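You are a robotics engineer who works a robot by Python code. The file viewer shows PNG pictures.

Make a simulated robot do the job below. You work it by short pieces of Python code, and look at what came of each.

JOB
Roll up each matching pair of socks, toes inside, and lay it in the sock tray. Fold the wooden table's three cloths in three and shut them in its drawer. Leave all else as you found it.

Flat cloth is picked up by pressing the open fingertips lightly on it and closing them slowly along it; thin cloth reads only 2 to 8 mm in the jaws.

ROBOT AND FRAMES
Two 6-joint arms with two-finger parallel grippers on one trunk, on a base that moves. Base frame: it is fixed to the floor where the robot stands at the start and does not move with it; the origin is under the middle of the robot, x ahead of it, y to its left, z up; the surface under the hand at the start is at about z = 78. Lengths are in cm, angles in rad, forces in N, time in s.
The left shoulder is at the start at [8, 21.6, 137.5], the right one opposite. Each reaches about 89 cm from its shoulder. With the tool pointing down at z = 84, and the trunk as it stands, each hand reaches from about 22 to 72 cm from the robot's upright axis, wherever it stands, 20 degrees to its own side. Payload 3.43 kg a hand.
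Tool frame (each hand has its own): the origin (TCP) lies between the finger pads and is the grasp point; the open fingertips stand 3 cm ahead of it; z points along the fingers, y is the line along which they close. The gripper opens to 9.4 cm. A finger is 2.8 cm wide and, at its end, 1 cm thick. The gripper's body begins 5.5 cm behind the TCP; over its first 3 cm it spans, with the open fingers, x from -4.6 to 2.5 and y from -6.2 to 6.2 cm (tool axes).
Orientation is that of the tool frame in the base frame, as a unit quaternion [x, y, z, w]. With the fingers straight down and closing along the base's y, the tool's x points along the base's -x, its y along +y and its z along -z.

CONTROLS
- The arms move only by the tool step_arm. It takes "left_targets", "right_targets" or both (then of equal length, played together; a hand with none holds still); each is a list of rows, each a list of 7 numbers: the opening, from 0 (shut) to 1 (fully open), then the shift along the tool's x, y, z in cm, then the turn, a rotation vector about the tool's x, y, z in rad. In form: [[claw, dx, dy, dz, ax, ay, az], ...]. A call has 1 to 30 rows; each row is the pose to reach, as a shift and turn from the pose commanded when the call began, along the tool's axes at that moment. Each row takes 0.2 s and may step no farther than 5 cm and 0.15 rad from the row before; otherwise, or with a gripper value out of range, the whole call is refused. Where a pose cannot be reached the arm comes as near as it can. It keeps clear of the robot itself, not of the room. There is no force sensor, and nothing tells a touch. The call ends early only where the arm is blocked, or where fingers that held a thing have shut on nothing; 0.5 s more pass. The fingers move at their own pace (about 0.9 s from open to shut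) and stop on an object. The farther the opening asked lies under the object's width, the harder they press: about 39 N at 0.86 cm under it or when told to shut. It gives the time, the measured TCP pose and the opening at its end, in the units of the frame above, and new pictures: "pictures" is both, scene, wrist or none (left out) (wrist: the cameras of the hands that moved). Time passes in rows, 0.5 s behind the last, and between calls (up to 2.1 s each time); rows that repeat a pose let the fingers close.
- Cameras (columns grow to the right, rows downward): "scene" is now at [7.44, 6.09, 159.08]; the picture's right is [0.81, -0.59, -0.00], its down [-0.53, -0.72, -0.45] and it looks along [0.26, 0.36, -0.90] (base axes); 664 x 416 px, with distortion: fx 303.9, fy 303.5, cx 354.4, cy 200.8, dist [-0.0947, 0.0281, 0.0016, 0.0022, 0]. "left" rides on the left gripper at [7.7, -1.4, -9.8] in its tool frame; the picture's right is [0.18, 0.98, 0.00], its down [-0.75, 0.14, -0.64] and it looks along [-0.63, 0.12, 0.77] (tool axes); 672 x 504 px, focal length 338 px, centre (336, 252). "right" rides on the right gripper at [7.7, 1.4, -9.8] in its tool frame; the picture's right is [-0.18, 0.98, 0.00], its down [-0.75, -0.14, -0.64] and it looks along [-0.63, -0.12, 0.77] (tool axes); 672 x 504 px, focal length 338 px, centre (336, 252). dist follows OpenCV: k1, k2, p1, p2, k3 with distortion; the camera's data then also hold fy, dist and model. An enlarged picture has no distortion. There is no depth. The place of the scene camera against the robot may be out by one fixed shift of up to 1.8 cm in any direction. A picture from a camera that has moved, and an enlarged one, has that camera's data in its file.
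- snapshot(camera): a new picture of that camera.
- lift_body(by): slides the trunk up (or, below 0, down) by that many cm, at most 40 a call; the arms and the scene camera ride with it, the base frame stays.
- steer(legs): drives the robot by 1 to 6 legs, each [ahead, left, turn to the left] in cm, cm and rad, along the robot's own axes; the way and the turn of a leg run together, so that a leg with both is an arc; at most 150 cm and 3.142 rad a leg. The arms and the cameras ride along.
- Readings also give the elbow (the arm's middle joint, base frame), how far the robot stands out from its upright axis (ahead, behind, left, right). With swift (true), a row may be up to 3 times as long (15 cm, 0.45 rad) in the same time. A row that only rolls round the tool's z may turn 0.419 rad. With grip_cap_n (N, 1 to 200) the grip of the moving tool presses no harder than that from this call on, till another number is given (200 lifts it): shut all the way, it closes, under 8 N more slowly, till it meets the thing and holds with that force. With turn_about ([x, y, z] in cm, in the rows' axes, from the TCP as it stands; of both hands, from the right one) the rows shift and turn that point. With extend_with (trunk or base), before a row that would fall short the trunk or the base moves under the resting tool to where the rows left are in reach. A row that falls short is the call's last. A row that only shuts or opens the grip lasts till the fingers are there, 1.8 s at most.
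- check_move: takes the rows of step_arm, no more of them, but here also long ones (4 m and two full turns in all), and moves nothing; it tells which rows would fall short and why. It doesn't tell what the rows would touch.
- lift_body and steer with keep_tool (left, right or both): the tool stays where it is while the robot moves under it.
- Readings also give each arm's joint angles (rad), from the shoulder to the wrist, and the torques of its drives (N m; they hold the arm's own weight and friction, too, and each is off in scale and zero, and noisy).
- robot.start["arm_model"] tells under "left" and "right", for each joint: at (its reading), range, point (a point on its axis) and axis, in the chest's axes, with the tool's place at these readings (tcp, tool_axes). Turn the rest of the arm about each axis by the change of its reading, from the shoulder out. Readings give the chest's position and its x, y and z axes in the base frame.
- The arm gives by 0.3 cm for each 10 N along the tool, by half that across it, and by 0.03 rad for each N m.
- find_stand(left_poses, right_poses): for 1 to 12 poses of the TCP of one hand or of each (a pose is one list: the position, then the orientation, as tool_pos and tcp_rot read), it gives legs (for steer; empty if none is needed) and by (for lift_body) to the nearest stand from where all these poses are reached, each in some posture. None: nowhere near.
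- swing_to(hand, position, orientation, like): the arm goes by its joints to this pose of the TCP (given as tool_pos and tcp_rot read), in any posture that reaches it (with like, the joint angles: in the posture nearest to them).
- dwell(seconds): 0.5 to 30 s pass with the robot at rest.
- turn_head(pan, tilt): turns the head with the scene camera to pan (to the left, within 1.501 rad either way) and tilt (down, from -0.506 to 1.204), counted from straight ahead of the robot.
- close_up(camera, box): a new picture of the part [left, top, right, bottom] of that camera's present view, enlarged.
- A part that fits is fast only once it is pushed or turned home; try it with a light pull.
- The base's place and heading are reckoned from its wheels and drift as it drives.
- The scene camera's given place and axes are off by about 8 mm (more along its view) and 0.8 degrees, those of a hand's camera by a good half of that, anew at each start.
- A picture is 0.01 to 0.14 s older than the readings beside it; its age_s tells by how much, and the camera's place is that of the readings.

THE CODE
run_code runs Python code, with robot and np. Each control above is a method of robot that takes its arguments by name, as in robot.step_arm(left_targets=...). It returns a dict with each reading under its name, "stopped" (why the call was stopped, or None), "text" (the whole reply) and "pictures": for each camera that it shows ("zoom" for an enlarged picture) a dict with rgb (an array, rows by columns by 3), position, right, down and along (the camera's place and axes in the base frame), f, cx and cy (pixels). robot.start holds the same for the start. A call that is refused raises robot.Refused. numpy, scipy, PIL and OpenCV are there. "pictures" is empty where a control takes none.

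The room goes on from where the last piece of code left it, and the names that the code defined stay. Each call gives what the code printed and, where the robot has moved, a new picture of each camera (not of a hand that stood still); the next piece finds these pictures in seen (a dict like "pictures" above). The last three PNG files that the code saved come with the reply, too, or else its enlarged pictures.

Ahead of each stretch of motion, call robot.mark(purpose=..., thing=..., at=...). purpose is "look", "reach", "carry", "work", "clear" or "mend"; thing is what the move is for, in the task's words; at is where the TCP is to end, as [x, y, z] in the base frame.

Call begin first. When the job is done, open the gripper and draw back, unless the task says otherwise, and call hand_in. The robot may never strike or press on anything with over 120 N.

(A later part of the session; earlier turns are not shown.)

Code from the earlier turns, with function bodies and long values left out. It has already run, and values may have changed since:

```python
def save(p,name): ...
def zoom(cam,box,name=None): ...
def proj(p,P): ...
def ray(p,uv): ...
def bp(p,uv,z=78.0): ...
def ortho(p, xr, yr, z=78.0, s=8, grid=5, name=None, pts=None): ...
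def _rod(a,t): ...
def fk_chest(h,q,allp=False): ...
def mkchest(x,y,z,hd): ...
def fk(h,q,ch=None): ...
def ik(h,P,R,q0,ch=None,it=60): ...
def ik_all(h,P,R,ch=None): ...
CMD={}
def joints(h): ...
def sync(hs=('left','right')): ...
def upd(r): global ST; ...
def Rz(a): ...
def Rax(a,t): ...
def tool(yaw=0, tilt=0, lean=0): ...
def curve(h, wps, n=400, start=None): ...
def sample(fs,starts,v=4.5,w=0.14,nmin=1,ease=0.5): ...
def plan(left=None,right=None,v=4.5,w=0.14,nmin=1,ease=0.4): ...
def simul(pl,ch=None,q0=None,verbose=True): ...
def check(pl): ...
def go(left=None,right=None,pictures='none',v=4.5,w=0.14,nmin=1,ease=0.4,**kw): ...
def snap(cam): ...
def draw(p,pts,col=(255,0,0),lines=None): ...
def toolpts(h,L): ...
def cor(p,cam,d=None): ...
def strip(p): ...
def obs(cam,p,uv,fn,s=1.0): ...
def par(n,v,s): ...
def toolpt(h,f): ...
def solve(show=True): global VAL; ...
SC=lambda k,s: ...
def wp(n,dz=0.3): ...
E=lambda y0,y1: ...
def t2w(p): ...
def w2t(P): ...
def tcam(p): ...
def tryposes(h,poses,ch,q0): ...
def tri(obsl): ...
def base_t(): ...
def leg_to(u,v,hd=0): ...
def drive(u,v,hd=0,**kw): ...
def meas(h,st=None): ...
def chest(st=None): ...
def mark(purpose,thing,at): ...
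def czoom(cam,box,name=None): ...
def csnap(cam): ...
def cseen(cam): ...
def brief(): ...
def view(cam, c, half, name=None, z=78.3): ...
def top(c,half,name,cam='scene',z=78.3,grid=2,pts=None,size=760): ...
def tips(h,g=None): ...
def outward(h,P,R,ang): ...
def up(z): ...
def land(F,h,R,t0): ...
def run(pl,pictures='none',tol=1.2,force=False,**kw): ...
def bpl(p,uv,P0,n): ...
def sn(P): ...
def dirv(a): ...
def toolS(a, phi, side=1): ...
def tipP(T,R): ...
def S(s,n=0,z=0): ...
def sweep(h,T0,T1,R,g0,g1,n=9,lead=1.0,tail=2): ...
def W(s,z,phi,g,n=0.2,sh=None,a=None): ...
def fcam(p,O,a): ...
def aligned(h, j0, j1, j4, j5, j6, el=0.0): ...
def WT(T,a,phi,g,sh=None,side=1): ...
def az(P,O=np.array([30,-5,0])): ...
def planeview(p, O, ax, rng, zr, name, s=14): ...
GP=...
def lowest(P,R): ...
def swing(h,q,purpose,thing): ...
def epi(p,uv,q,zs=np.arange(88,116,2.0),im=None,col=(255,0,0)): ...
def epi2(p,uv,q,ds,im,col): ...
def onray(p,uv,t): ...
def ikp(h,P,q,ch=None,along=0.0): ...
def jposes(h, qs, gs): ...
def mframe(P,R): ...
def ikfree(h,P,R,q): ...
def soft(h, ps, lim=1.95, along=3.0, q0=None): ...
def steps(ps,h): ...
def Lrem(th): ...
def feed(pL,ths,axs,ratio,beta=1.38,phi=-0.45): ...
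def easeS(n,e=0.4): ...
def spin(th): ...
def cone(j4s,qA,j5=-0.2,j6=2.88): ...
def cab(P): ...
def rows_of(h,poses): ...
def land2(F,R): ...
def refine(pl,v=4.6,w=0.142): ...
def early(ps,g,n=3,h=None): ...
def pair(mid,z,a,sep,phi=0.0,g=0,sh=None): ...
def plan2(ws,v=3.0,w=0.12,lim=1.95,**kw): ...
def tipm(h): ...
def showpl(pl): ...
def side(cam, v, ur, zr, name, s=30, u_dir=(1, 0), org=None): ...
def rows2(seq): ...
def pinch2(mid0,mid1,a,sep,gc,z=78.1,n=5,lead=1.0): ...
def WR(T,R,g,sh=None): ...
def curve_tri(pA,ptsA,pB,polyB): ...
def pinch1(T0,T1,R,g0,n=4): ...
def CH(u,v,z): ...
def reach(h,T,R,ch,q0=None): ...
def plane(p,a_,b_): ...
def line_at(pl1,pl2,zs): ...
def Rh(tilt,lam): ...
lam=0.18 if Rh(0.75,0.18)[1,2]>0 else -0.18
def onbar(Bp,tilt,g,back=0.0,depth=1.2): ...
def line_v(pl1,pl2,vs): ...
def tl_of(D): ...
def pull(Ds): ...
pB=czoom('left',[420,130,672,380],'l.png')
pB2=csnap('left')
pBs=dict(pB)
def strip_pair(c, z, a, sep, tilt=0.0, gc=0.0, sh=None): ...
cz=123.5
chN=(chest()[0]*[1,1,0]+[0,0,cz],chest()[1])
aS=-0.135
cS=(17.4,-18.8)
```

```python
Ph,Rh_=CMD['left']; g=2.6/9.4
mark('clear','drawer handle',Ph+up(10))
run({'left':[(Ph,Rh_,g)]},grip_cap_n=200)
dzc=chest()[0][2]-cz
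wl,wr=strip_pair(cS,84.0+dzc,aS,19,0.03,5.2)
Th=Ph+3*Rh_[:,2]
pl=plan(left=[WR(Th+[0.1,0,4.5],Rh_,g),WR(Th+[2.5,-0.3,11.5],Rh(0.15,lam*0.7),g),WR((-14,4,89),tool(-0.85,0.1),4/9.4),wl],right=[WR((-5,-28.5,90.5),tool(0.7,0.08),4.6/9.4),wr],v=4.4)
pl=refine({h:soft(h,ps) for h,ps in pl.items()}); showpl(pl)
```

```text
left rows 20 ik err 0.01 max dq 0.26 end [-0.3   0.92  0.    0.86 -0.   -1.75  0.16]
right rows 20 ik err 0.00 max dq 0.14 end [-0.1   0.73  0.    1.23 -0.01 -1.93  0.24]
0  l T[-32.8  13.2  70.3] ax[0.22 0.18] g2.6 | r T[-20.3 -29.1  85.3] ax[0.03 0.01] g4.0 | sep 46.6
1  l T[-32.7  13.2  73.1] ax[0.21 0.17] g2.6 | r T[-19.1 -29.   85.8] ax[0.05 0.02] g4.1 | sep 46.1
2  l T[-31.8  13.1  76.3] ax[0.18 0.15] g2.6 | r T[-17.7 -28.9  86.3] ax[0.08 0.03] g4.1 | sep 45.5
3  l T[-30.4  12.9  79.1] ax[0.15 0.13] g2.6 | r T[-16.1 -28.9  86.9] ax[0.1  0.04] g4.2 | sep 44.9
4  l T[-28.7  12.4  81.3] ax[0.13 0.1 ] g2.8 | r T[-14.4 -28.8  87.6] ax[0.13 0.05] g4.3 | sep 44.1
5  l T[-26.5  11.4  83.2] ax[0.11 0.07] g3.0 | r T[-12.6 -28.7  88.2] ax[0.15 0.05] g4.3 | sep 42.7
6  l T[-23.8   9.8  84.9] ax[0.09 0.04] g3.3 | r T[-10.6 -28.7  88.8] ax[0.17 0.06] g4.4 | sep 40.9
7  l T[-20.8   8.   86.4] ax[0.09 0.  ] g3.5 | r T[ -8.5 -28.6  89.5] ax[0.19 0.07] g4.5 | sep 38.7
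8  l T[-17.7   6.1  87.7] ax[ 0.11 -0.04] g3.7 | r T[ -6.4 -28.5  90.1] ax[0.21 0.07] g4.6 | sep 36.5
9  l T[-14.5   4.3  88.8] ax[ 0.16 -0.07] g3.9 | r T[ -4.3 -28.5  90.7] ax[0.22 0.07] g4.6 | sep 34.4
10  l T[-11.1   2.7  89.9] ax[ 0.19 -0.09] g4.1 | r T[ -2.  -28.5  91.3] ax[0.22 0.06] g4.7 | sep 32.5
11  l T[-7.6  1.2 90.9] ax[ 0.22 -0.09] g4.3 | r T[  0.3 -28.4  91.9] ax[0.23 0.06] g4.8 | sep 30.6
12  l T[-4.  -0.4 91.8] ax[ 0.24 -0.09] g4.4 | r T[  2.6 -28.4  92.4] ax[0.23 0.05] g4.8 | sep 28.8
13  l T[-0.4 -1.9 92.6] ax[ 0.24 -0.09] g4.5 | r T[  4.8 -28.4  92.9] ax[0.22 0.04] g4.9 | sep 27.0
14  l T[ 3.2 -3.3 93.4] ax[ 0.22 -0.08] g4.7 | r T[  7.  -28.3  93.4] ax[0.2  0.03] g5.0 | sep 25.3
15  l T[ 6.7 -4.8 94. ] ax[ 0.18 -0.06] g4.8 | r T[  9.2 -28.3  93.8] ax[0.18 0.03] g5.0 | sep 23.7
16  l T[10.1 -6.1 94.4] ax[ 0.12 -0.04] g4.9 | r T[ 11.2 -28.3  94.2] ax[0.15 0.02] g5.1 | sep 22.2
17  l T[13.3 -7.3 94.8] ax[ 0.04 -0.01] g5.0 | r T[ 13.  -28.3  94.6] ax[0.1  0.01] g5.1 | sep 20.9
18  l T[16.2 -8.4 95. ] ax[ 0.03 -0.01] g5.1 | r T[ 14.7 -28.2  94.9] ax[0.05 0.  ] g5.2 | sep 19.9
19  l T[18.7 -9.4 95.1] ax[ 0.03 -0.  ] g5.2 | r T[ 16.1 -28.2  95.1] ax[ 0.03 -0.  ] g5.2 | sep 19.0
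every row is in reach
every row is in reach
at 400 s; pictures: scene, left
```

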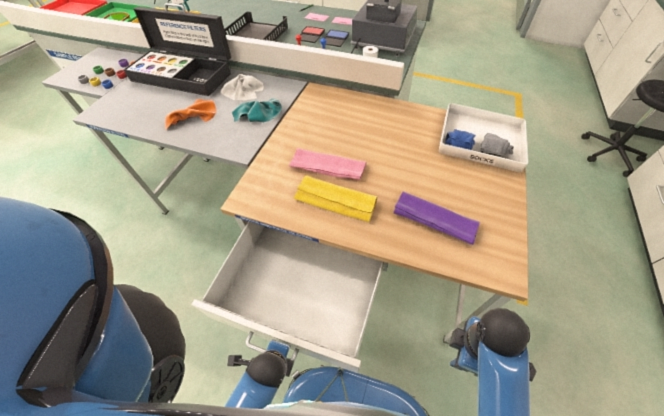

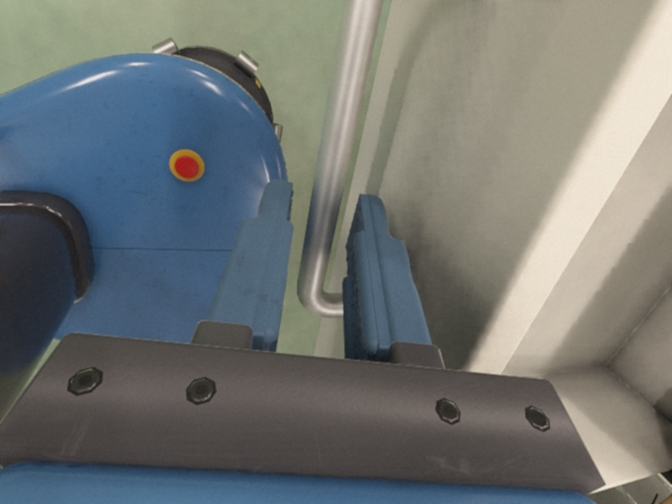

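```python
pl=plan(left=[WR(Th+[0.0,0,6.5],Rh_,g),WR(Th+[2.2,-0.3,12.0],Rh(0.15,lam*0.7),g),WR((-14,4,89),tool(-0.85,0.1),4/9.4),wl],right=[WR((-5,-28.5,90.5),tool(0.7,0.08),4.6/9.4),wr],v=4.4)
pl=refine({h:soft(h,ps) for h,ps in pl.items()}); simul(pl); print([np.round(p[0]+3*p[1][:,2],1) for p in pl['left'][:4]]); assert 'every row' in check(pl)['text']
mark('reach','purple cloth, both ends',(18.7,-9.4,87))
run(pl)
upd(robot.lift_body(by=float(cz-chest()[0][2]))); sync(); brief()
pL=top((18,-12),10,'t1.png',cam='left',grid=1,z=79.3); pR=top((16,-26),10,'t2.png',cam='right',grid=1,z=79.3); top((17,-19),16,'t3.png',z=79.3)
```

```text
left rows 20 ik err 0.01 max dq 0.26 end [-0.3   0.92  0.    0.86 -0.   -1.75  0.16]
right rows 20 ik err 0.00 max dq 0.14 end [-0.1   0.73  0.    1.23 -0.01 -1.93  0.24]
[array([-32.9,  13.2,  70.3]), array([-32.9,  13.2,  73.2]), array([-32.4,  13.2,  76.3]), array([-30.9,  13. ,  79.3])]
every row is in reach
t 407.2 stopped None base [-5.005e+01 -1.237e+01  1.000e-02] chestz 123.5
  left [18.42 -9.26 87.14] open 5.18 q [-0.302, 0.909, 0.0, 0.887, -0.009, -1.763, 0.161] cmd-meas [0. 0. 0.] tq [0.16, 21.95, 0.36, 6.34, -0.03, 0.13, -0.06]
  right [ 16.01 -28.29  87.12] open 5.26 q [-0.096, 0.726, 0.0, 1.237, -0.007, -1.932, 0.237] cmd-meas [0. 0. 0.] tq [-0.21, 13.45, -0.65, 8.6, 0.03, -0.04, 0.0]
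at 407 s; pictures: scene, right, left, t1.png, t2.png, t3.png
```

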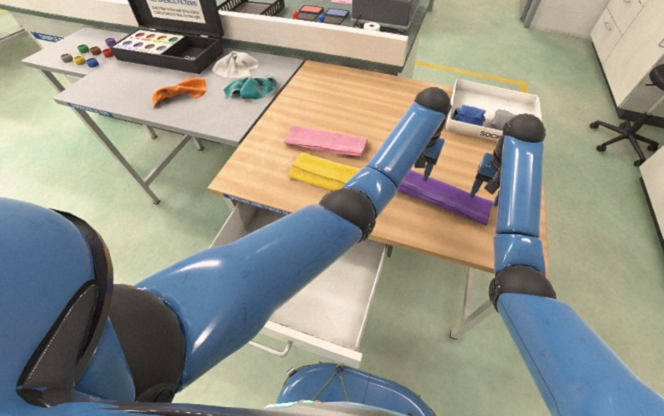

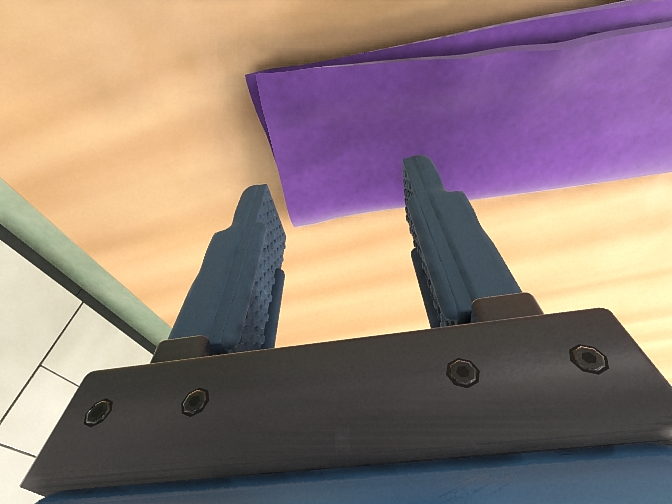

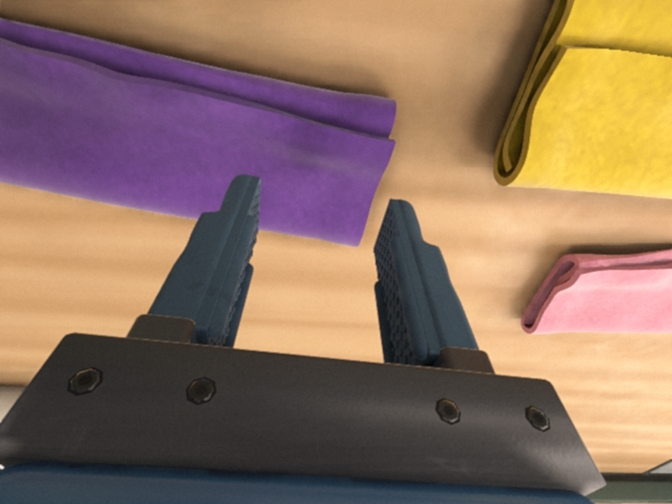

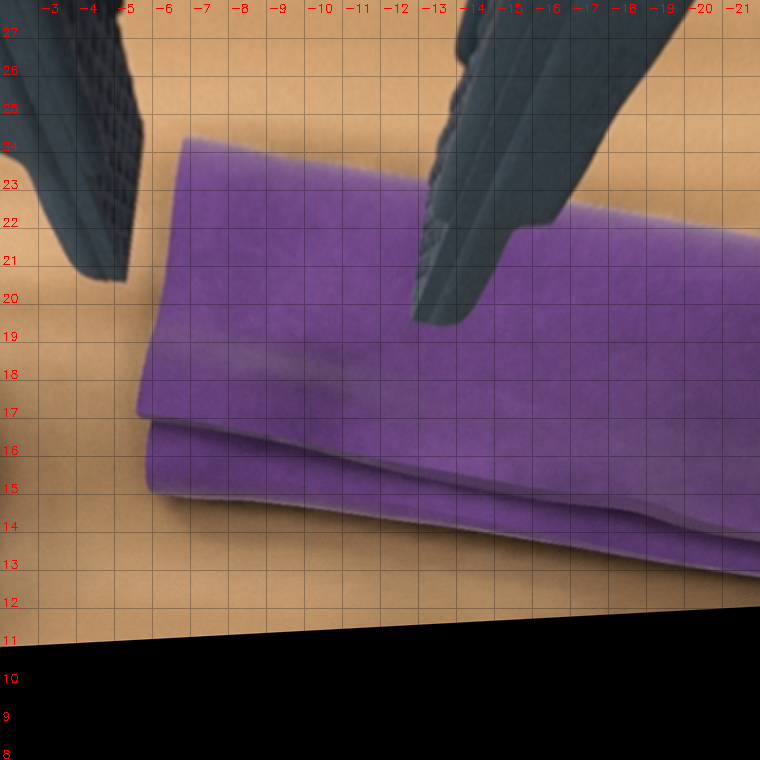

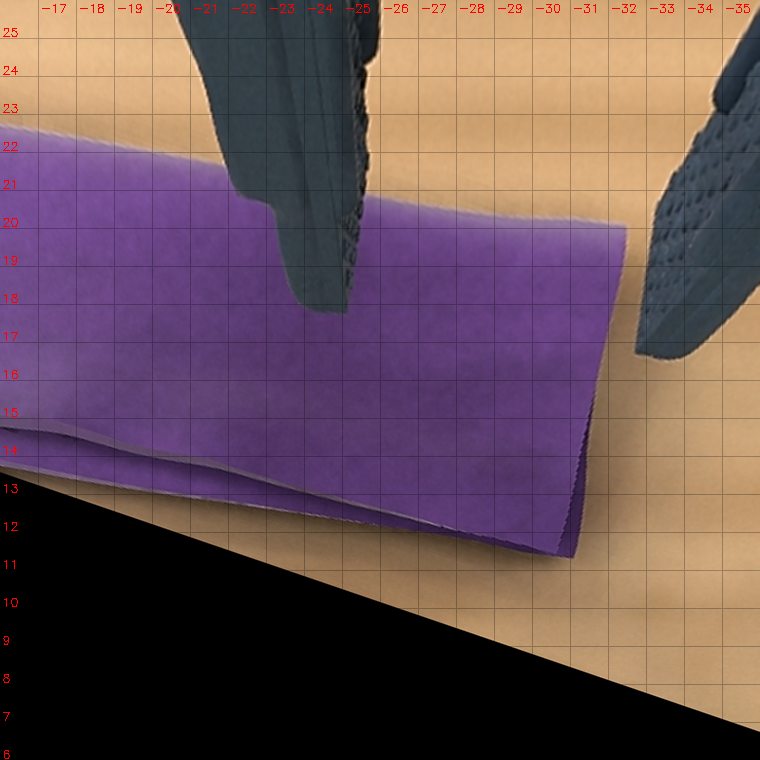

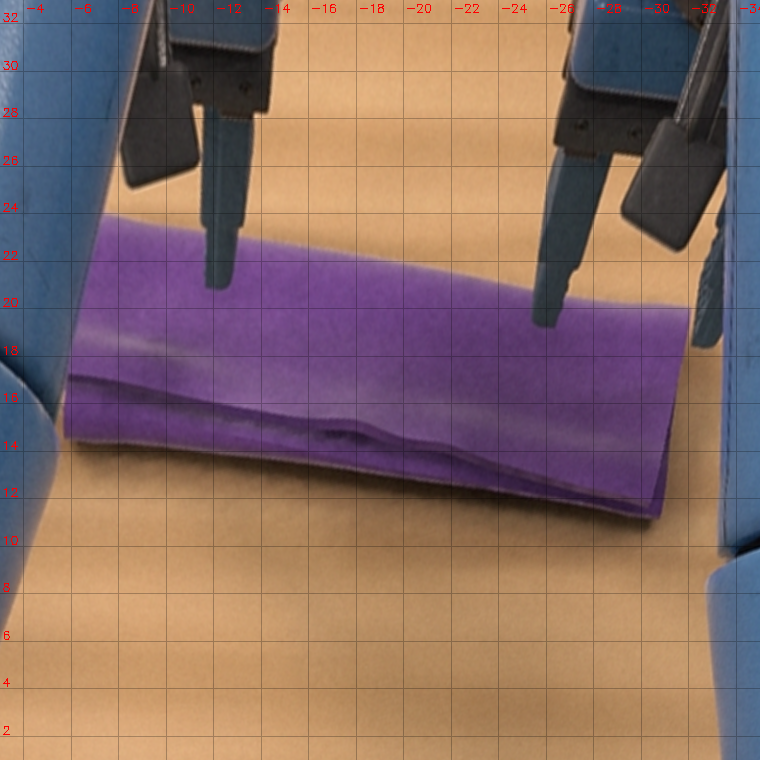

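```python
def plan_s(ws,v=3.0,**kw): return plan2(ws,v=v,**kw)
aS=-0.15; cS=np.array([17.5,-18.97]); sp=18.8
pl=plan2([strip_pair(cS,81.0,aS,sp,0,5.2),strip_pair(cS,79.2,aS,sp,0,5.2)],v=1.9)
w=strip_pair(cS,78.7,aS,sp,0,5.2); pl['left'].append(w[0]); pl['right'].append(w[1]); simul(pl)
mark('reach','purple cloth, both ends',w[0][0])
run(pl); brief()
czoom('left',[130,60,510,345],'l.png'); czoom('right',[160,60,540,345],'r.png')
```

```text
left rows 5 ik err 0.01 max dq 0.10 end [-0.3   0.99  0.    0.56  0.   -1.55  0.15]
right rows 5 ik err 0.00 max dq 0.05 end [-0.09  0.71  0.    1.09 -0.   -1.8   0.25]
t 408.9 stopped None base [-5.006e+01 -1.237e+01  1.000e-02] chestz 123.51
  left [18.94 -9.59 81.99] open 5.18 q [-0.302, 0.984, 0.0, 0.572, 0.003, -1.552, 0.148] cmd-meas [-0.03 -0.09 -0.29] tq [-0.21, 19.23, 0.41, 4.39, 0.08, 0.12, -0.06]
  right [ 16.09 -28.21  82.  ] open 5.11 q [-0.094, 0.721, 0.0, 1.082, -0.003, -1.805, 0.248] cmd-meas [ 0.01 -0.05 -0.3 ] tq [0.2, 11.08, -0.24, 6.32, -0.06, -0.1, 0.02]
at 409 s; pictures: scene, right, left, l.png, r.png
```

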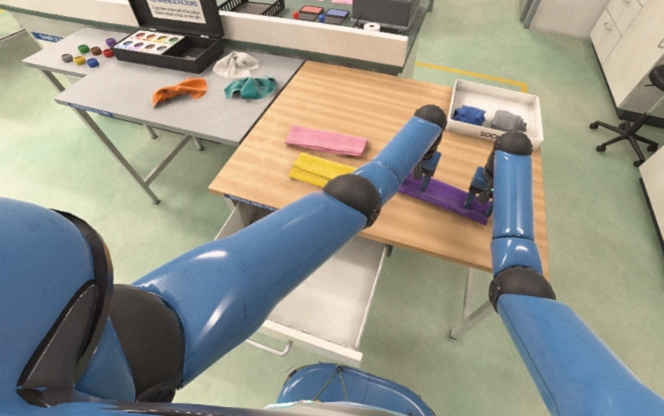

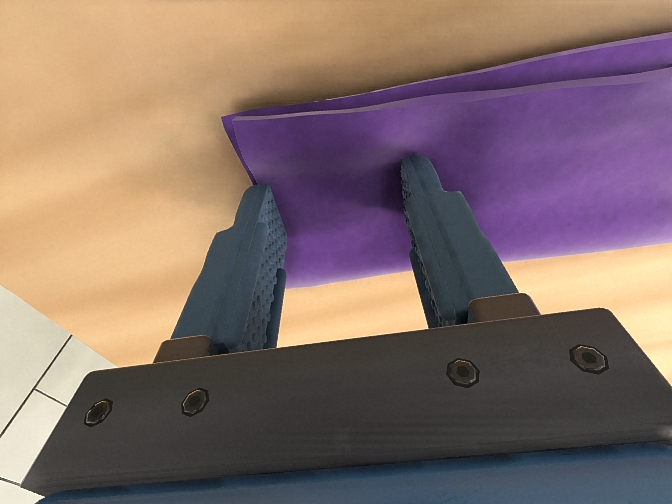

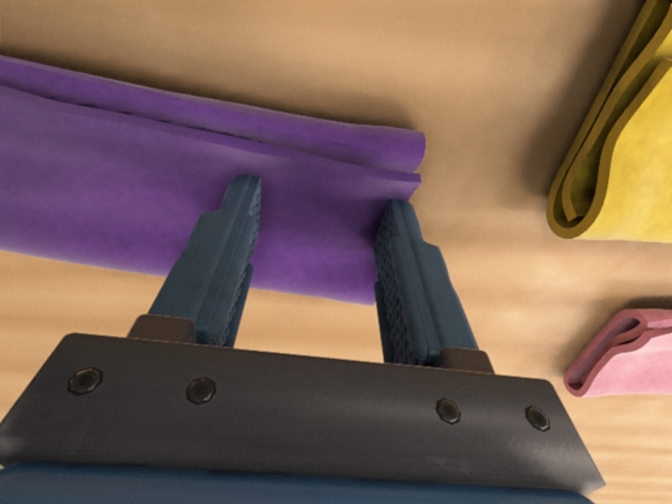

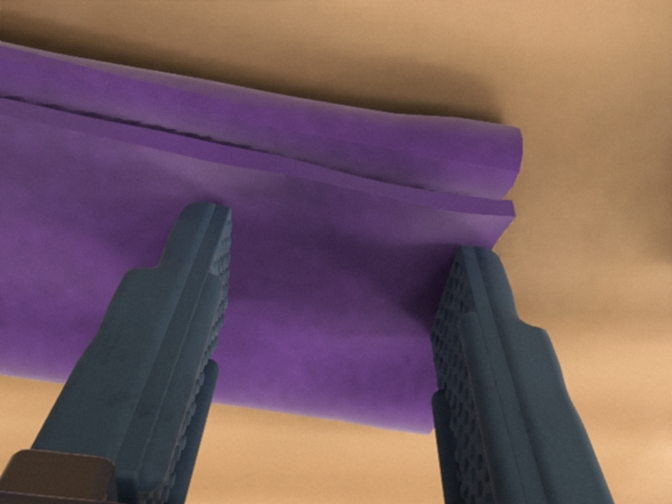

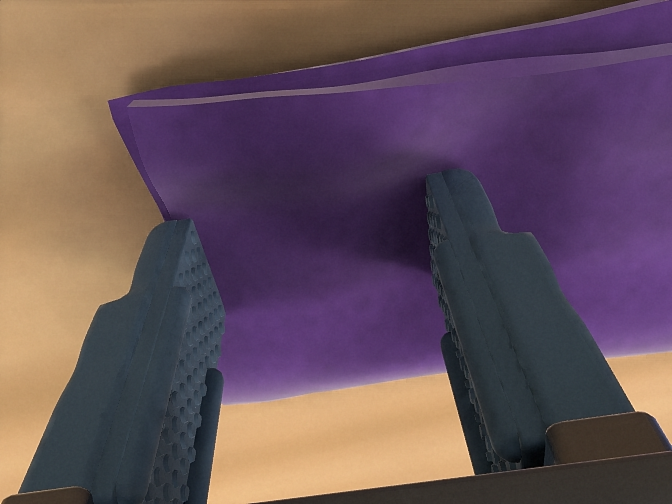

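```python
def strip_rows(seq):
    L=[];Rr=[]
    for c,z,a,sep,tl,gc in seq:
        l,r=strip_pair(c,z,a,sep,tl,gc); L.append(l); Rr.append(r)
    return {'left':soft('left',L),'right':soft('right',Rr)}
def strip_pinch(c,z,a,sep,gc,inward=1.75,n=5,tl=0):
    seq=[]
    for k in range(1,n+2):
        f=np.clip((k-0.6)/(n+0.4),0,1); seq.append((c,z,a,sep-2*inward*f,tl,gc*max(0,1-k/n)))
    seq.append((c,z+0.5,a,sep-2*inward,tl,0)); return strip_rows(seq)
run(strip_pinch(cS,78.72,aS,sp,5.2),grip_cap_n=22); brief()
czoom('left',[130,60,510,345],'l.png'); czoom('right',[160,60,540,345],'r.png'); view('scene',(17,-19),13,'a.png',z=80)
```

```text
t 411.7 stopped None base [-5.006e+01 -1.237e+01  1.000e-02] chestz 123.5
  left [ 18.65 -11.37  82.3 ] open 1.22 q [-0.33, 1.0, 0.0, 0.555, 0.0, -1.552, 0.169] cmd-meas [-0.01 -0.04 -0.08] tq [0.88, 21.36, 0.4, 5.84, -0.21, -0.08, -0.03]
  right [ 16.27 -26.51  82.24] open 1.37 q [-0.124, 0.733, 0.0, 1.07, -0.003, -1.805, 0.281] cmd-meas [ 0.09 -0.03 -0.02] tq [0.66, 12.25, -0.13, 8.22, 0.1, -0.09, -0.01]
at 412 s; pictures: scene, right, left, l.png, r.png, a.png
```

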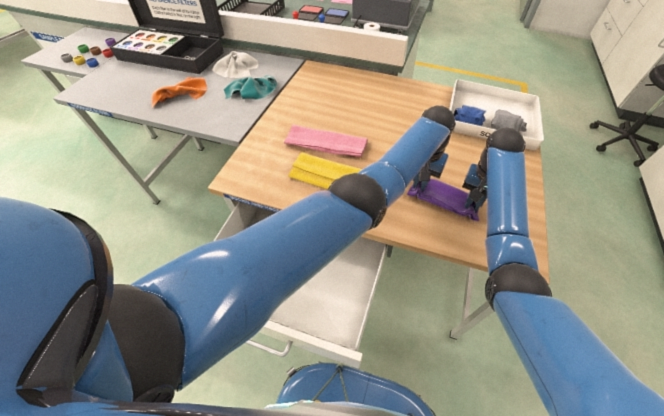

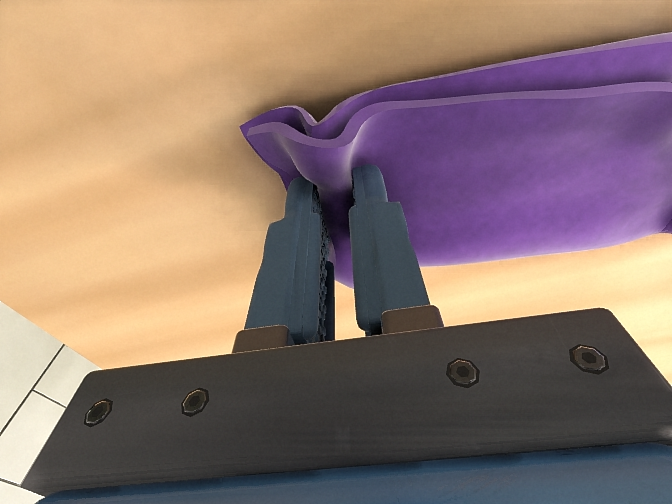

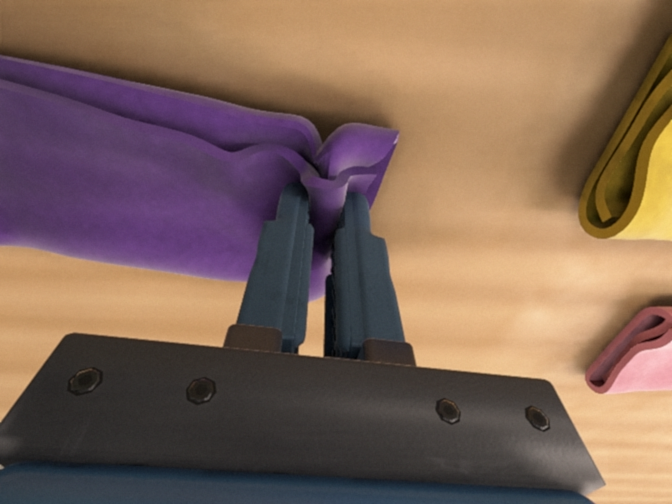

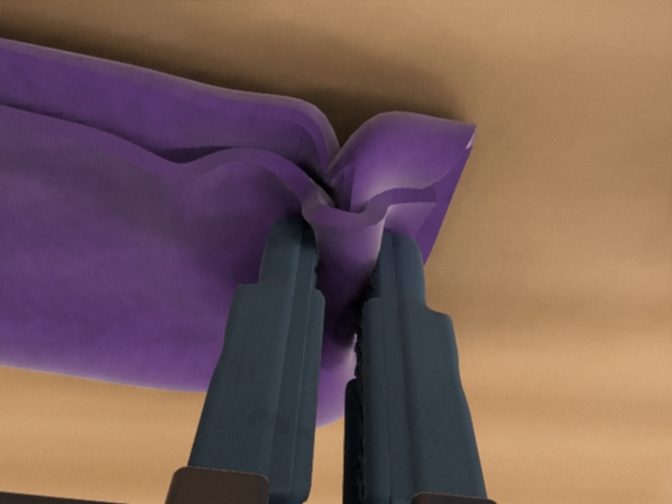

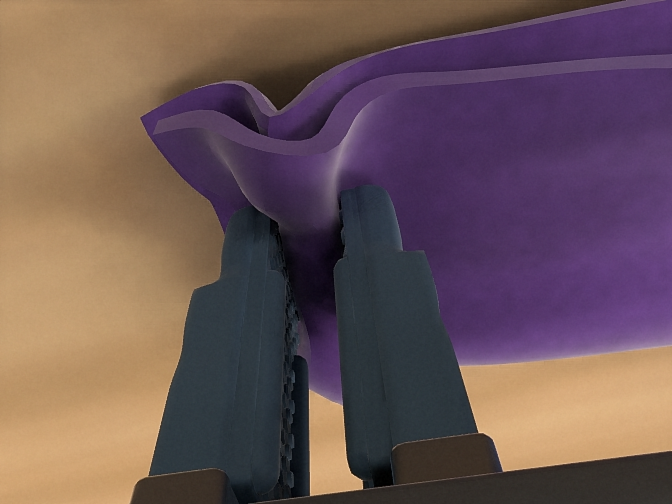

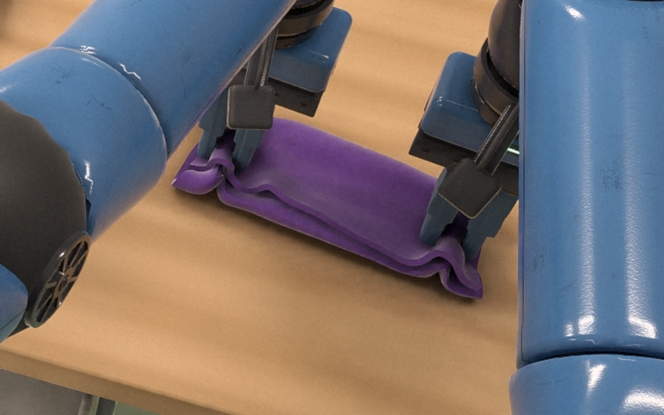

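```python
spP=sp-3.5
pl=plan2([strip_pair((16.0,-18.8),82.5,aS*0.8,spP,0,0),strip_pair((9,-17),85.0,-0.05,spP,0,0),strip_pair((1,-14.5),85.0,0,spP,0,0)],v=2.8); showpl(pl)
mark('carry','purple cloth to the drawer',(1,-7,88))
run(pl); brief()
view('scene',(1,-14.5),15,'a.png',z=84)
```

```text
left rows 10 ik err 0.01 max dq 0.31 end [-0.36  0.23  0.    2.05  0.   -1.95  0.35]
right rows 10 ik err 0.01 max dq 0.24 end [-0.26  0.19  0.    2.11  0.   -1.95  0.27]
0  l T[ 18.1 -11.4  80.8] ax[0. 0.] g0.0 | r T[ 16.  -26.5  80.7] ax[0. 0.] g0.0 | sep 15.3
1  l T[ 17.1 -11.2  82.3] ax[0. 0.] g0.0 | r T[ 15.3 -26.4  82.2] ax[0. 0.] g0.0 | sep 15.3
2  l T[ 15.6 -11.   83.3] ax[0. 0.] g0.0 | r T[ 14.2 -26.2  83.3] ax[0.03 0.  ] g0.0 | sep 15.3
3  l T[ 13.4 -10.4  84.3] ax[0. 0.] g0.0 | r T[ 12.2 -25.7  84.2] ax[0.15 0.02] g0.0 | sep 15.3
4  l T[10.9 -9.8 84.9] ax[ 0.12 -0.04] g0.0 | r T[  9.9 -25.   84.9] ax[0.22 0.04] g0.0 | sep 15.3
5  l T[ 8.5 -9.1 85. ] ax[ 0.19 -0.07] g0.0 | r T[  7.8 -24.4  85. ] ax[0.26 0.05] g0.0 | sep 15.3
6  l T[ 6.3 -8.5 85. ] ax[ 0.24 -0.09] g0.0 | r T[  5.8 -23.8  85. ] ax[0.29 0.06] g0.0 | sep 15.3
7  l T[ 4.2 -7.9 85. ] ax[ 0.27 -0.1 ] g0.0 | r T[  3.9 -23.2  85. ] ax[0.31 0.07] g0.0 | sep 15.3
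8  l T[ 2.4 -7.3 85. ] ax[ 0.29 -0.11] g0.0 | r T[  2.3 -22.6  85. ] ax[0.32 0.08] g0.0 | sep 15.3
9  l T[ 1.  -6.8 85. ] ax[ 0.31 -0.11] g0.0 | r T[  1.  -22.2  85. ] ax[0.33 0.09] g0.0 | sep 15.3
every row is in reach
every row is in reach
t 414.4 stopped None base [-5.005e+01 -1.237e+01  1.000e-02] chestz 123.5
  left [ 0.1  -6.47 87.72] open 1.15 q [-0.36, 0.23, 0.0, 2.056, -0.002, -1.948, 0.353] cmd-meas [-0.03 -0.03  0.11] tq [0.44, 12.62, 0.4, 5.79, -0.12, 0.45, 0.02]
  right [  0.   -22.41  87.74] open 1.3 q [-0.265, 0.187, 0.0, 2.114, 0.002, -1.951, 0.274] cmd-meas [ 0.   -0.02  0.08] tq [0.01, 7.77, -0.17, 7.82, -0.05, 0.25, -0.03]
at 414 s; pictures: scene, right, left, a.png
```

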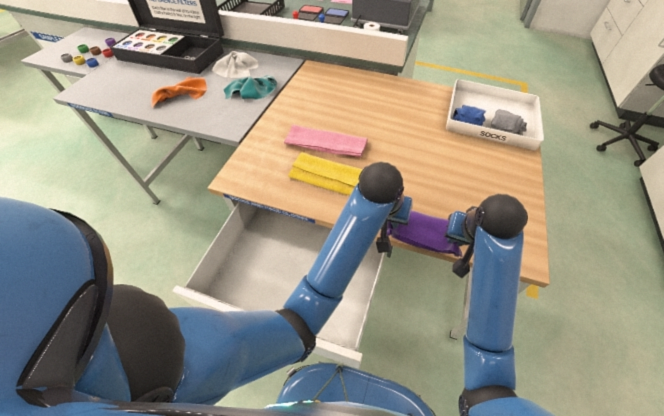

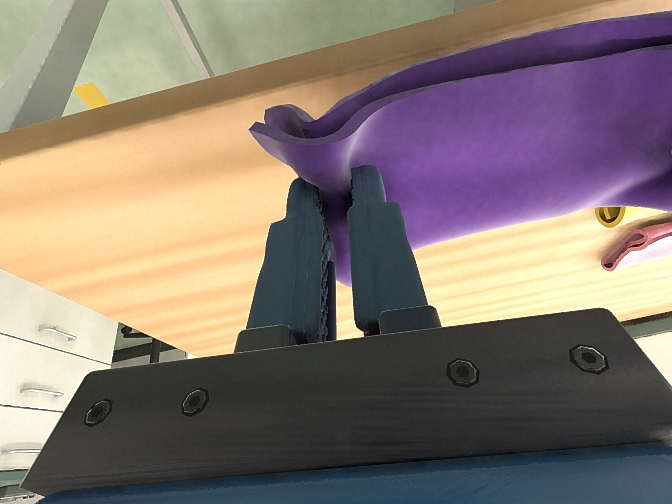

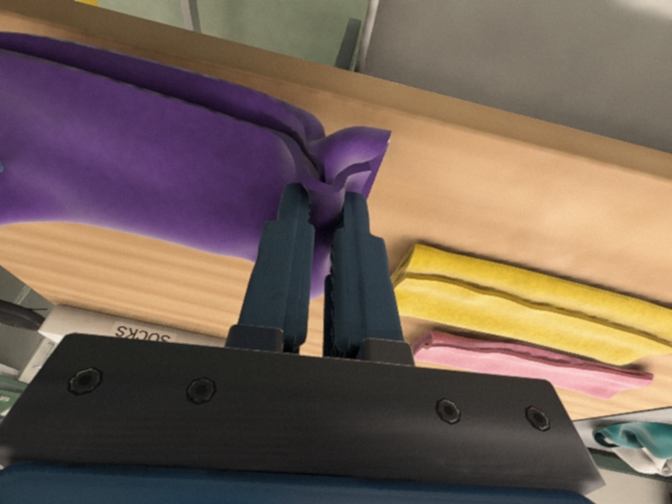

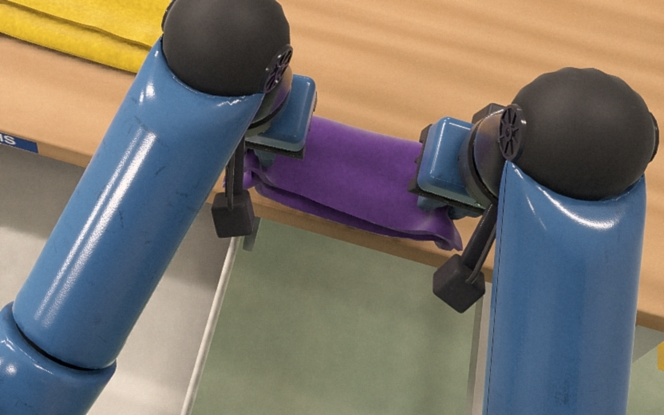

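```python
pD1=view('scene',(-14,28),16,'b.png',z=66)
mark('carry','purple cloth to the drawer',(0,23,87.8))
r=drive(-50.2,17.0); brief()
pD2=view('scene',(-14,16),26,'a.png',z=66)
```

```text
stopped None base in table frame [-5.02634855e+01  1.59075378e+01  1.28356271e-02]
t 416.7 stopped None base [-5.026e+01  1.591e+01  1.000e-02] chestz 123.5
  left [-0.25 22.2  87.73] open 1.15 q [-0.36, 0.23, 0.0, 2.056, -0.003, -1.948, 0.353] cmd-meas [0. 0. 0.] tq [0.39, 12.62, 0.39, 5.68, -0.26, 0.32, 0.05]
  right [-0.27  6.25 87.71] open 1.3 q [-0.264, 0.187, 0.0, 2.114, 0.002, -1.951, 0.274] cmd-meas [0. 0. 0.] tq [0.07, 6.98, -0.31, 8.18, 0.15, 0.31, -0.08]
at 417 s; pictures: scene, right, left, b.png, a.png
```

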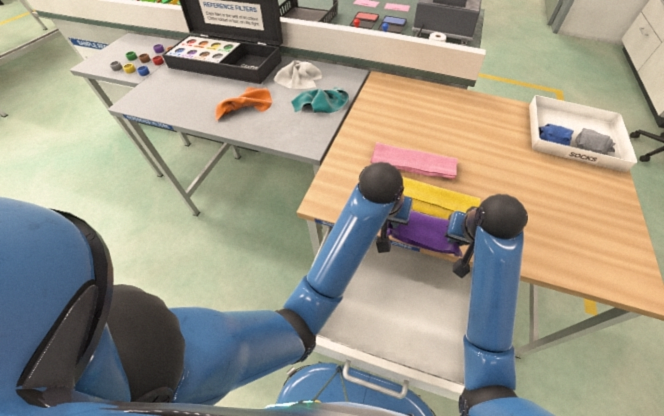

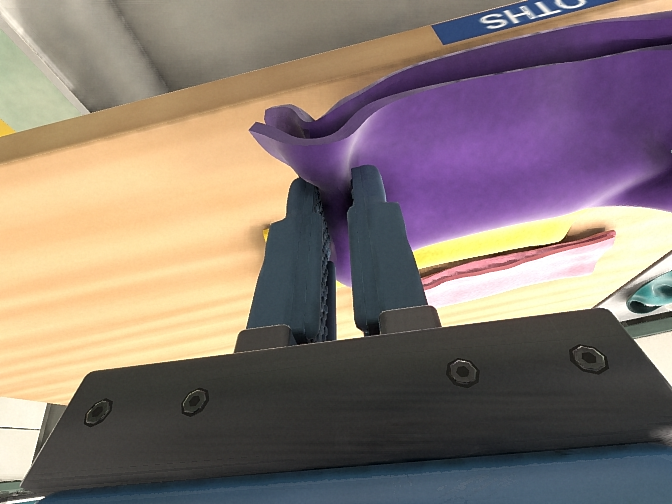

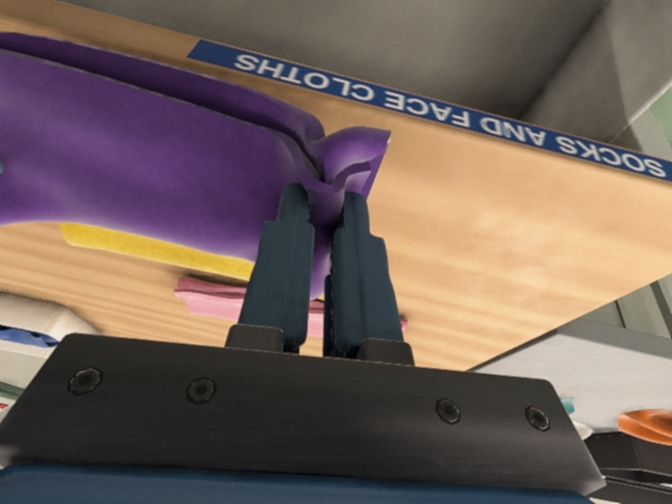

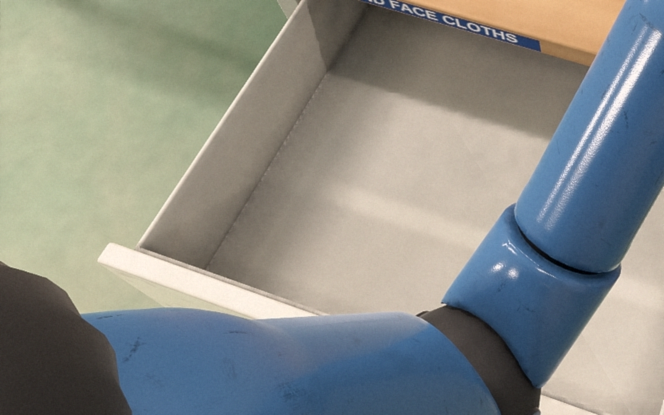

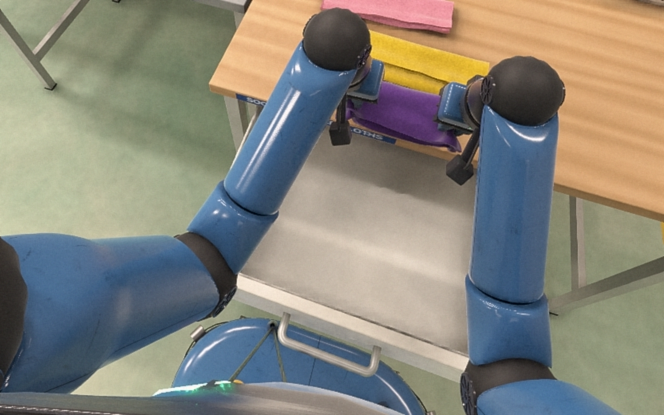

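```python
pL=csnap('left'); pLz=czoom('left',[460,0,672,159],'l.png'); pRz=czoom('right',[0,0,240,180],'r.png'); pR=csnap('right')
def line_u(pl1,pl2,us):
    return [np.linalg.solve(np.array([pl1[0],pl2[0],[1,0,0]]),np.array([pl1[0]@pl1[1],pl2[0]@pl2[1],u])).round(2) for u in us]
print(line_u(plane(pD1,(206,268),(340,58)),plane(pL,(522,120),(606,3)),(-10,0,5)))
print('edge top', bp(pD2,(210,83),78).round(1), bp(pD2,(660,212),78).round(1), 'lower edge', bp(pL,(200,40),75).round(1),bp(pL,(660,158),75).round(1),bp(pR,(5,133),75).round(1),bp(pR,(430,26),75).round(1))
print('front inner top',bp(pD2,(250,275),74.5).round(1),bp(pD2,(460,353),74.5).round(1), 'bar',bp(pD2,(290,341),69.1).round(1),bp(pD2,(360,368),69.1).round(1))
print(GP.round(1))
```

```text
[array([-10.  ,  39.46,  60.58]), array([ 0.  , 41.97, 56.01]), array([ 5.  , 43.22, 53.73])]
edge top [-0.3 47.5 78. ] [  0.2 -27.   78. ] lower edge [ 0.2 12.8 75. ] [ 0.1 41.2 75. ] [ -0.1 -11.4  75. ] [ 0.1 13.5 75. ]
front inner top [-27.3  29.1  74.5] [-27.3  -1.4  74.5] bar [-32.9  21.   69.1] [-32.9  10.5  69.1]
[[ -1.4  -5.8   3. ]
 [ -1.4  -5.8  -5. ]
 [ -1.4   5.8   3. ]
 [ -1.4   5.8  -5. ]
 [  1.4  -5.8   3. ]
 [  1.4  -5.8  -5. ]
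 [  1.4   5.8   3. ]
 [  1.4   5.8  -5. ]
 [ -4.6  -6.2  -5.5]
 [ -4.6  -6.2  -8.5]
 [ -4.6   6.2  -5.5]
 [ -4.6   6.2  -8.5]
 [  2.5  -6.2  -5.5]
 [  2.5  -6.2  -8.5]
 [  2.5   6.2  -5.5]
 [  2.5   6.2  -8.5]
 [  6.3  -3.8  -8. ]
 [  6.3  -3.8 -13.5]
 [  6.3   3.8  -8. ]
 [  6.3   3.8 -13.5]
 [ 10.6  -3.8  -8. ]
 [ 10.6  -3.8 -13.5]
 [ 10.6   3.8  -8. ]
 [ 10.6   3.8 -13.5]
 [  5.5   0.  -12. ]
 [  5.5   0.  -20.5]
 [  5.5   0.  -25. ]
 [  3.9   3.9 -12. ]
 [  3.9   3.9 -20.5]
 [  3.9   3.9 -25. ]
 [  0.    5.5 -12. ]
 [  0.    5.5 -20.5]
 [  0.    5.5 -25. ]
 [ -3.9   3.9 -12. ]
 [ -3.9   3.9 -20.5]
 [ -3.9   3.9 -25. ]
 [ -5.5   0.  -12. ]
 [ -5.5   0.  -20.5]
 [ -5.5   0.  -25. ]
 [ -3.9  -3.9 -12. ]
 [ -3.9  -3.9 -20.5]
 [ -3.9  -3.9 -25. ]
 [ -0.   -5.5 -12. ]
 [ -0.   -5.5 -20.5]
 [ -0.   -5.5 -25. ]
 [  3.9  -3.9 -12. ]
 [  3.9  -3.9 -20.5]
 [  3.9  -3.9 -25. ]]
at 417 s; pictures: l.png, r.png
```

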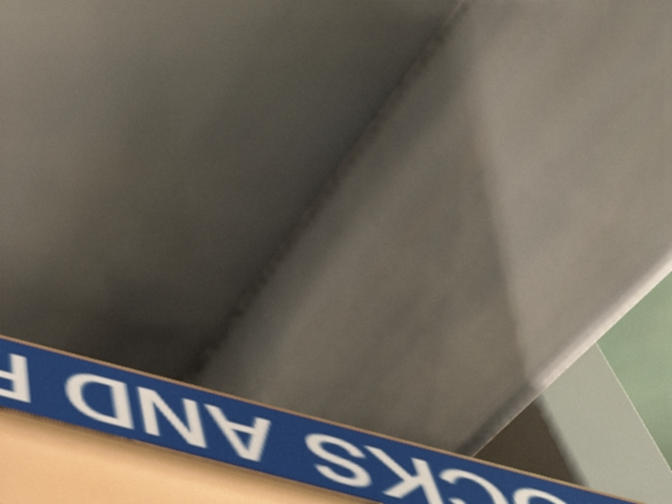

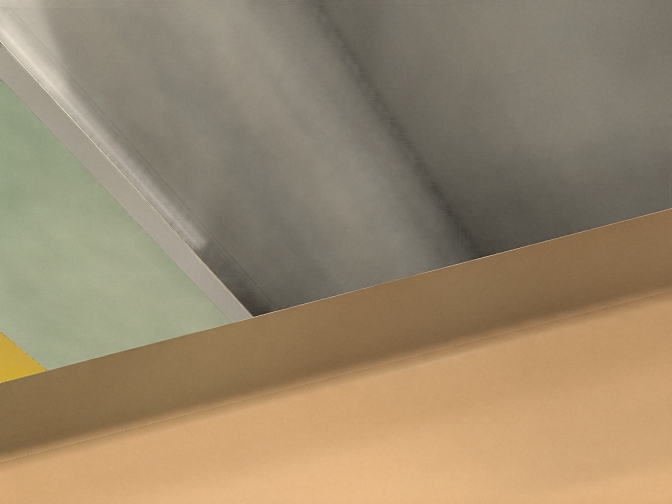

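```python
for z in (72.5,73.5,74.5): print(z,'L top',bp(pLz,(480,445),z).round(1),bp(pLz,(660,265),z).round(1),'scene',bp(pD1,(141,246),z).round(1),bp(pD1,(300,2),z).round(1),'R top',bp(pRz,(200,243),z).round(1),bp(pRz,(10,25),z).round(1))
for z in (62,63,64,65): print(z,'L floor',bp(pLz,(200,372),z).round(1),bp(pLz,(465,0),z).round(1),'scene',bp(pD1,(206,268),z).round(1),bp(pD1,(340,58),z).round(1),'R floor',bp(pRz,(480,252),z).round(1),bp(pRz,(320,5),z).round(1))
def clear_edge(pl):
    # least clearance of the gripper's outline from the table's edge (u>0, z 75..78) and the drawer's front (u -29.9..-27.3, z<74.6)
    a_=b_=99
    E=[(i,j) for i in range(len(GP)) for j in range(i) if np.linalg.norm(GP[i]-GP[j])<9 and (np.abs(GP[i]-GP[j])<1e-6).sum()>=2]
    Q=np.concatenate([GP[i]+(GP[j]-GP[i])*np.linspace(0,1,8)[:,None] for i,j in E]+[np.array([[-5.5,0,z] for z in np.arange(-12,-8,0.5)])])
    for h,ps in pl.items():
        for P,R,g in ps:
            W=P+Q@R.T
            a_=min(a_,np.hypot(np.maximum(0,-W[:,0]),np.maximum(0,np.maximum(75-W[:,2],W[:,2]-78))).min())
            b_=min(b_,np.hypot(np.maximum(0,np.maximum(-29.9-W[:,0],W[:,0]+27.3)),np.maximum(0,W[:,2]-74.6)).min())
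    return round(a_,1),round(b_,1)
sync()
pl=plan2([strip_pair((-6,15.3),83.0,0,spP,0.25,0),strip_pair((-9,16),75.0,0,spP,0.1,0),strip_pair((-7.8,16),67.0,0,spP,0,0),strip_pair((-7.5,16),65.2,0,spP,0,0)],v=3.0); showpl(pl); print(clear_edge(pl))
```

```text
72.5 L top [ 1.2 39.8 72.5] [-2.8 39.6 72.5] scene [-27.4  39.1  72.5] [-1.1 39.7 72.5] R top [-0.4 -7.7 72.5] [-4.7 -7.6 72.5]
73.5 L top [ 0.7 39.  73.5] [-3.2 38.8 73.5] scene [-27.5  38.5  73.5] [-1.6 39.1 73.5] R top [-0.9 -7.  73.5] [-4.9 -6.9 73.5]
74.5 L top [ 0.1 38.1 74.5] [-3.6 38.  74.5] scene [-27.7  37.8  74.5] [-2.1 38.4 74.5] R top [-1.4 -6.4 74.5] [-5.2 -6.3 74.5]
62 L floor [ 7.1 38.9 62. ] [-3.  38.7 62. ] scene [-25.7  38.8  62. ] [-1.1 38.5 62. ] R floor [ 6.8 -6.7 62. ] [-0.6 -6.8 62. ]
63 L floor [ 6.5 38.4 63. ] [-3.3 38.2 63. ] scene [-25.8  38.3  63. ] [-1.5 38.  63. ] R floor [ 6.3 -6.3 63. ] [-0.9 -6.4 63. ]
64 L floor [ 6.  37.9 64. ] [-3.5 37.7 64. ] scene [-26.   37.7  64. ] [-1.9 37.4 64. ] R floor [ 5.8 -5.9 64. ] [-1.2 -6.  64. ]
65 L floor [ 5.4 37.3 65. ] [-3.8 37.2 65. ] scene [-26.1  37.1  65. ] [-2.4 36.8 65. ] R floor [ 5.2 -5.5 65. ] [-1.5 -5.6 65. ]
left rows 12 ik err 0.00 max dq 0.09 end [-0.39  0.06  0.    1.66  0.   -1.72  0.38]
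right rows 12 ik err 0.00 max dq 0.10 end [-0.37  0.05  0.    1.68 -0.   -1.73  0.38]
0  l T[-1.1 22.1 84.8] ax[ 0.33 -0.1 ] g0.0 | r T[-1.1  6.8 84.8] ax[0.34 0.09] g0.0 | sep 15.3
1  l T[-3.2 22.4 84.3] ax[ 0.34 -0.08] g0.0 | r T[-3.1  7.2 84.3] ax[0.35 0.07] g0.0 | sep 15.2
2  l T[-5.1 22.7 83.6] ax[ 0.33 -0.05] g0.0 | r T[-5.   7.5 83.6] ax[0.34 0.05] g0.0 | sep 15.2
3  l T[-6.4 23.  82.6] ax[ 0.32 -0.03] g0.0 | r T[-6.4  7.7 82.6] ax[0.32 0.03] g0.0 | sep 15.3
4  l T[-7.6 23.3 80.5] ax[ 0.26 -0.03] g0.0 | r T[-7.6  8.  80.6] ax[0.27 0.03] g0.0 | sep 15.3
5  l T[-8.5 23.5 77.8] ax[ 0.18 -0.02] g0.0 | r T[-8.5  8.3 77.8] ax[0.19 0.02] g0.0 | sep 15.3
6  l T[-9.  23.6 75.1] ax[0.1 0. ] g0.0 | r T[-9.   8.3 75.1] ax[0.1 0. ] g0.0 | sep 15.3
7  l T[-8.9 23.6 72.7] ax[0.07 0.  ] g0.0 | r T[-8.9  8.4 72.7] ax[0.07 0.  ] g0.0 | sep 15.3
8  l T[-8.5 23.6 70.5] ax[0.04 0.  ] g0.0 | r T[-8.5  8.4 70.5] ax[0.04 0.  ] g0.0 | sep 15.3
9  l T[-8.  23.6 68.4] ax[0.02 0.  ] g0.0 | r T[-8.   8.4 68.4] ax[0.02 0.  ] g0.0 | sep 15.3
10  l T[-7.7 23.6 66.6] ax[0. 0.] g0.0 | r T[-7.7  8.4 66.6] ax[0. 0.] g0.0 | sep 15.3
11  l T[-7.5 23.6 65.2] ax[0. 0.] g0.0 | r T[-7.5  8.4 65.2] ax[0. 0.] g0.0 | sep 15.3
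every row is in reach
every row is in reach
(np.float64(2.0), np.float64(9.3))
at 417 s; pictures: scene
```

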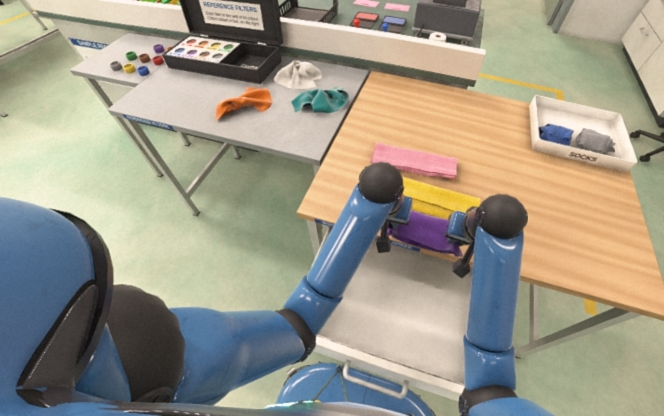

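```python
pl=plan2([strip_pair((-6.3,15.3),83.0,0,spP,0.33,0),strip_pair((-8.3,16),75.0,0,spP,0.35,0),strip_pair((-5.5,16),68.0,0,spP,0.4,0),strip_pair((-2.6,16),65.3,0,spP,0.43,0)],v=3.0); showpl(pl); print(clear_edge(pl))
print(clear_edge(strip_rows([((-2.6,16),64.0,0,19,0.43,5)])))
```

```text
left rows 13 ik err 0.00 max dq 0.10 end [-0.44 -0.07  0.    1.74 -0.18 -1.28  0.45]
right rows 13 ik err 0.00 max dq 0.10 end [-0.43 -0.08  0.    1.75 -0.19 -1.29  0.46]
0  l T[-1.1 22.1 84.8] ax[ 0.33 -0.09] g0.0 | r T[-1.1  6.8 84.8] ax[0.34 0.08] g0.0 | sep 15.3
1  l T[-3.1 22.4 84.4] ax[ 0.34 -0.07] g0.0 | r T[-3.1  7.1 84.4] ax[0.35 0.06] g0.0 | sep 15.2
2  l T[-5.  22.7 83.8] ax[ 0.35 -0.04] g0.0 | r T[-5.   7.4 83.8] ax[0.35 0.04] g0.0 | sep 15.2
3  l T[-6.4 23.  82.9] ax[ 0.34 -0.01] g0.0 | r T[-6.3  7.7 83. ] ax[0.34 0.01] g0.0 | sep 15.3
4  l T[-7.2 23.2 81.3] ax[0.33 0.  ] g0.0 | r T[-7.2  7.9 81.3] ax[0.33 0.  ] g0.0 | sep 15.3
5  l T[-7.9 23.5 78.6] ax[0.34 0.  ] g0.0 | r T[-7.9  8.2 78.7] ax[0.34 0.  ] g0.0 | sep 15.3
6  l T[-8.3 23.6 75.8] ax[0.34 0.  ] g0.0 | r T[-8.3  8.3 75.9] ax[0.34 0.  ] g0.0 | sep 15.3
7  l T[-8.1 23.6 73.4] ax[0.35 0.  ] g0.0 | r T[-8.1  8.4 73.4] ax[0.35 0.  ] g0.0 | sep 15.3
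8  l T[-7.3 23.6 71.1] ax[0.37 0.  ] g0.0 | r T[-7.3  8.4 71.1] ax[0.37 0.  ] g0.0 | sep 15.3
9  l T[-6.2 23.6 69.1] ax[0.38 0.  ] g0.0 | r T[-6.2  8.4 69.1] ax[0.38 0.  ] g0.0 | sep 15.3
10  l T[-5.1 23.6 67.4] ax[0.39 0.  ] g0.0 | r T[-5.1  8.4 67.4] ax[0.39 0.  ] g0.0 | sep 15.3
11  l T[-3.8 23.6 66.2] ax[0.41 0.  ] g0.0 | r T[-3.8  8.4 66.2] ax[0.41 0.  ] g0.0 | sep 15.3
12  l T[-2.6 23.6 65.3] ax[0.42 0.  ] g0.0 | r T[-2.6  8.4 65.3] ax[0.42 0.  ] g0.0 | sep 15.3
every row is in reach
every row is in reach
(np.float64(2.0), np.float64(6.8))
(np.float64(2.3), np.float64(8.2))
at 417 s; pictures: scene
```

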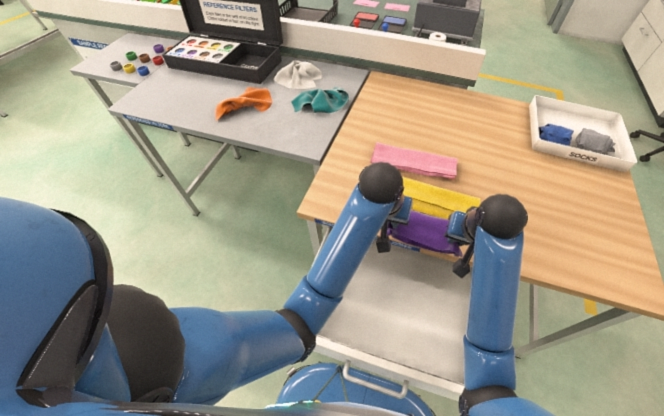

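```python
pl=plan2([strip_pair((-6.3,15.3),83.0,0,spP,0.33,0),strip_pair((-8.3,16),75.0,0,spP,0.35,0),strip_pair((-5.6,16),68.0,0,spP,0.38,0),strip_pair((-2.6,16),65.2,0,spP,0.4,0)],v=3.0); print(clear_edge(pl))
mark('carry','purple cloth into the drawer',(-3.8,23.6,67))
run(pl); brief()
view('scene',(-4,16),17,'a.png',z=65)
```

```text
(np.float64(1.7), np.float64(6.8))
t 420.4 stopped None base [-5.026e+01  1.594e+01  1.000e-02] chestz 123.5
  left [-3.82 23.73 68.03] open 1.15 q [-0.433, -0.051, 0.0, 1.731, -0.161, -1.312, 0.431] cmd-meas [ 0.05 -0.08 -0.07] tq [-0.03, 8.75, 0.44, 7.18, -0.26, 0.37, 0.01]
  right [-3.79  8.53 68.01] open 1.26 q [-0.419, -0.061, 0.0, 1.742, -0.168, -1.316, 0.445] cmd-meas [ 0.03 -0.18 -0.05] tq [-0.33, 4.71, -0.14, 9.22, -0.39, 0.16, 0.04]
at 420 s; pictures: scene, right, left, a.png
```

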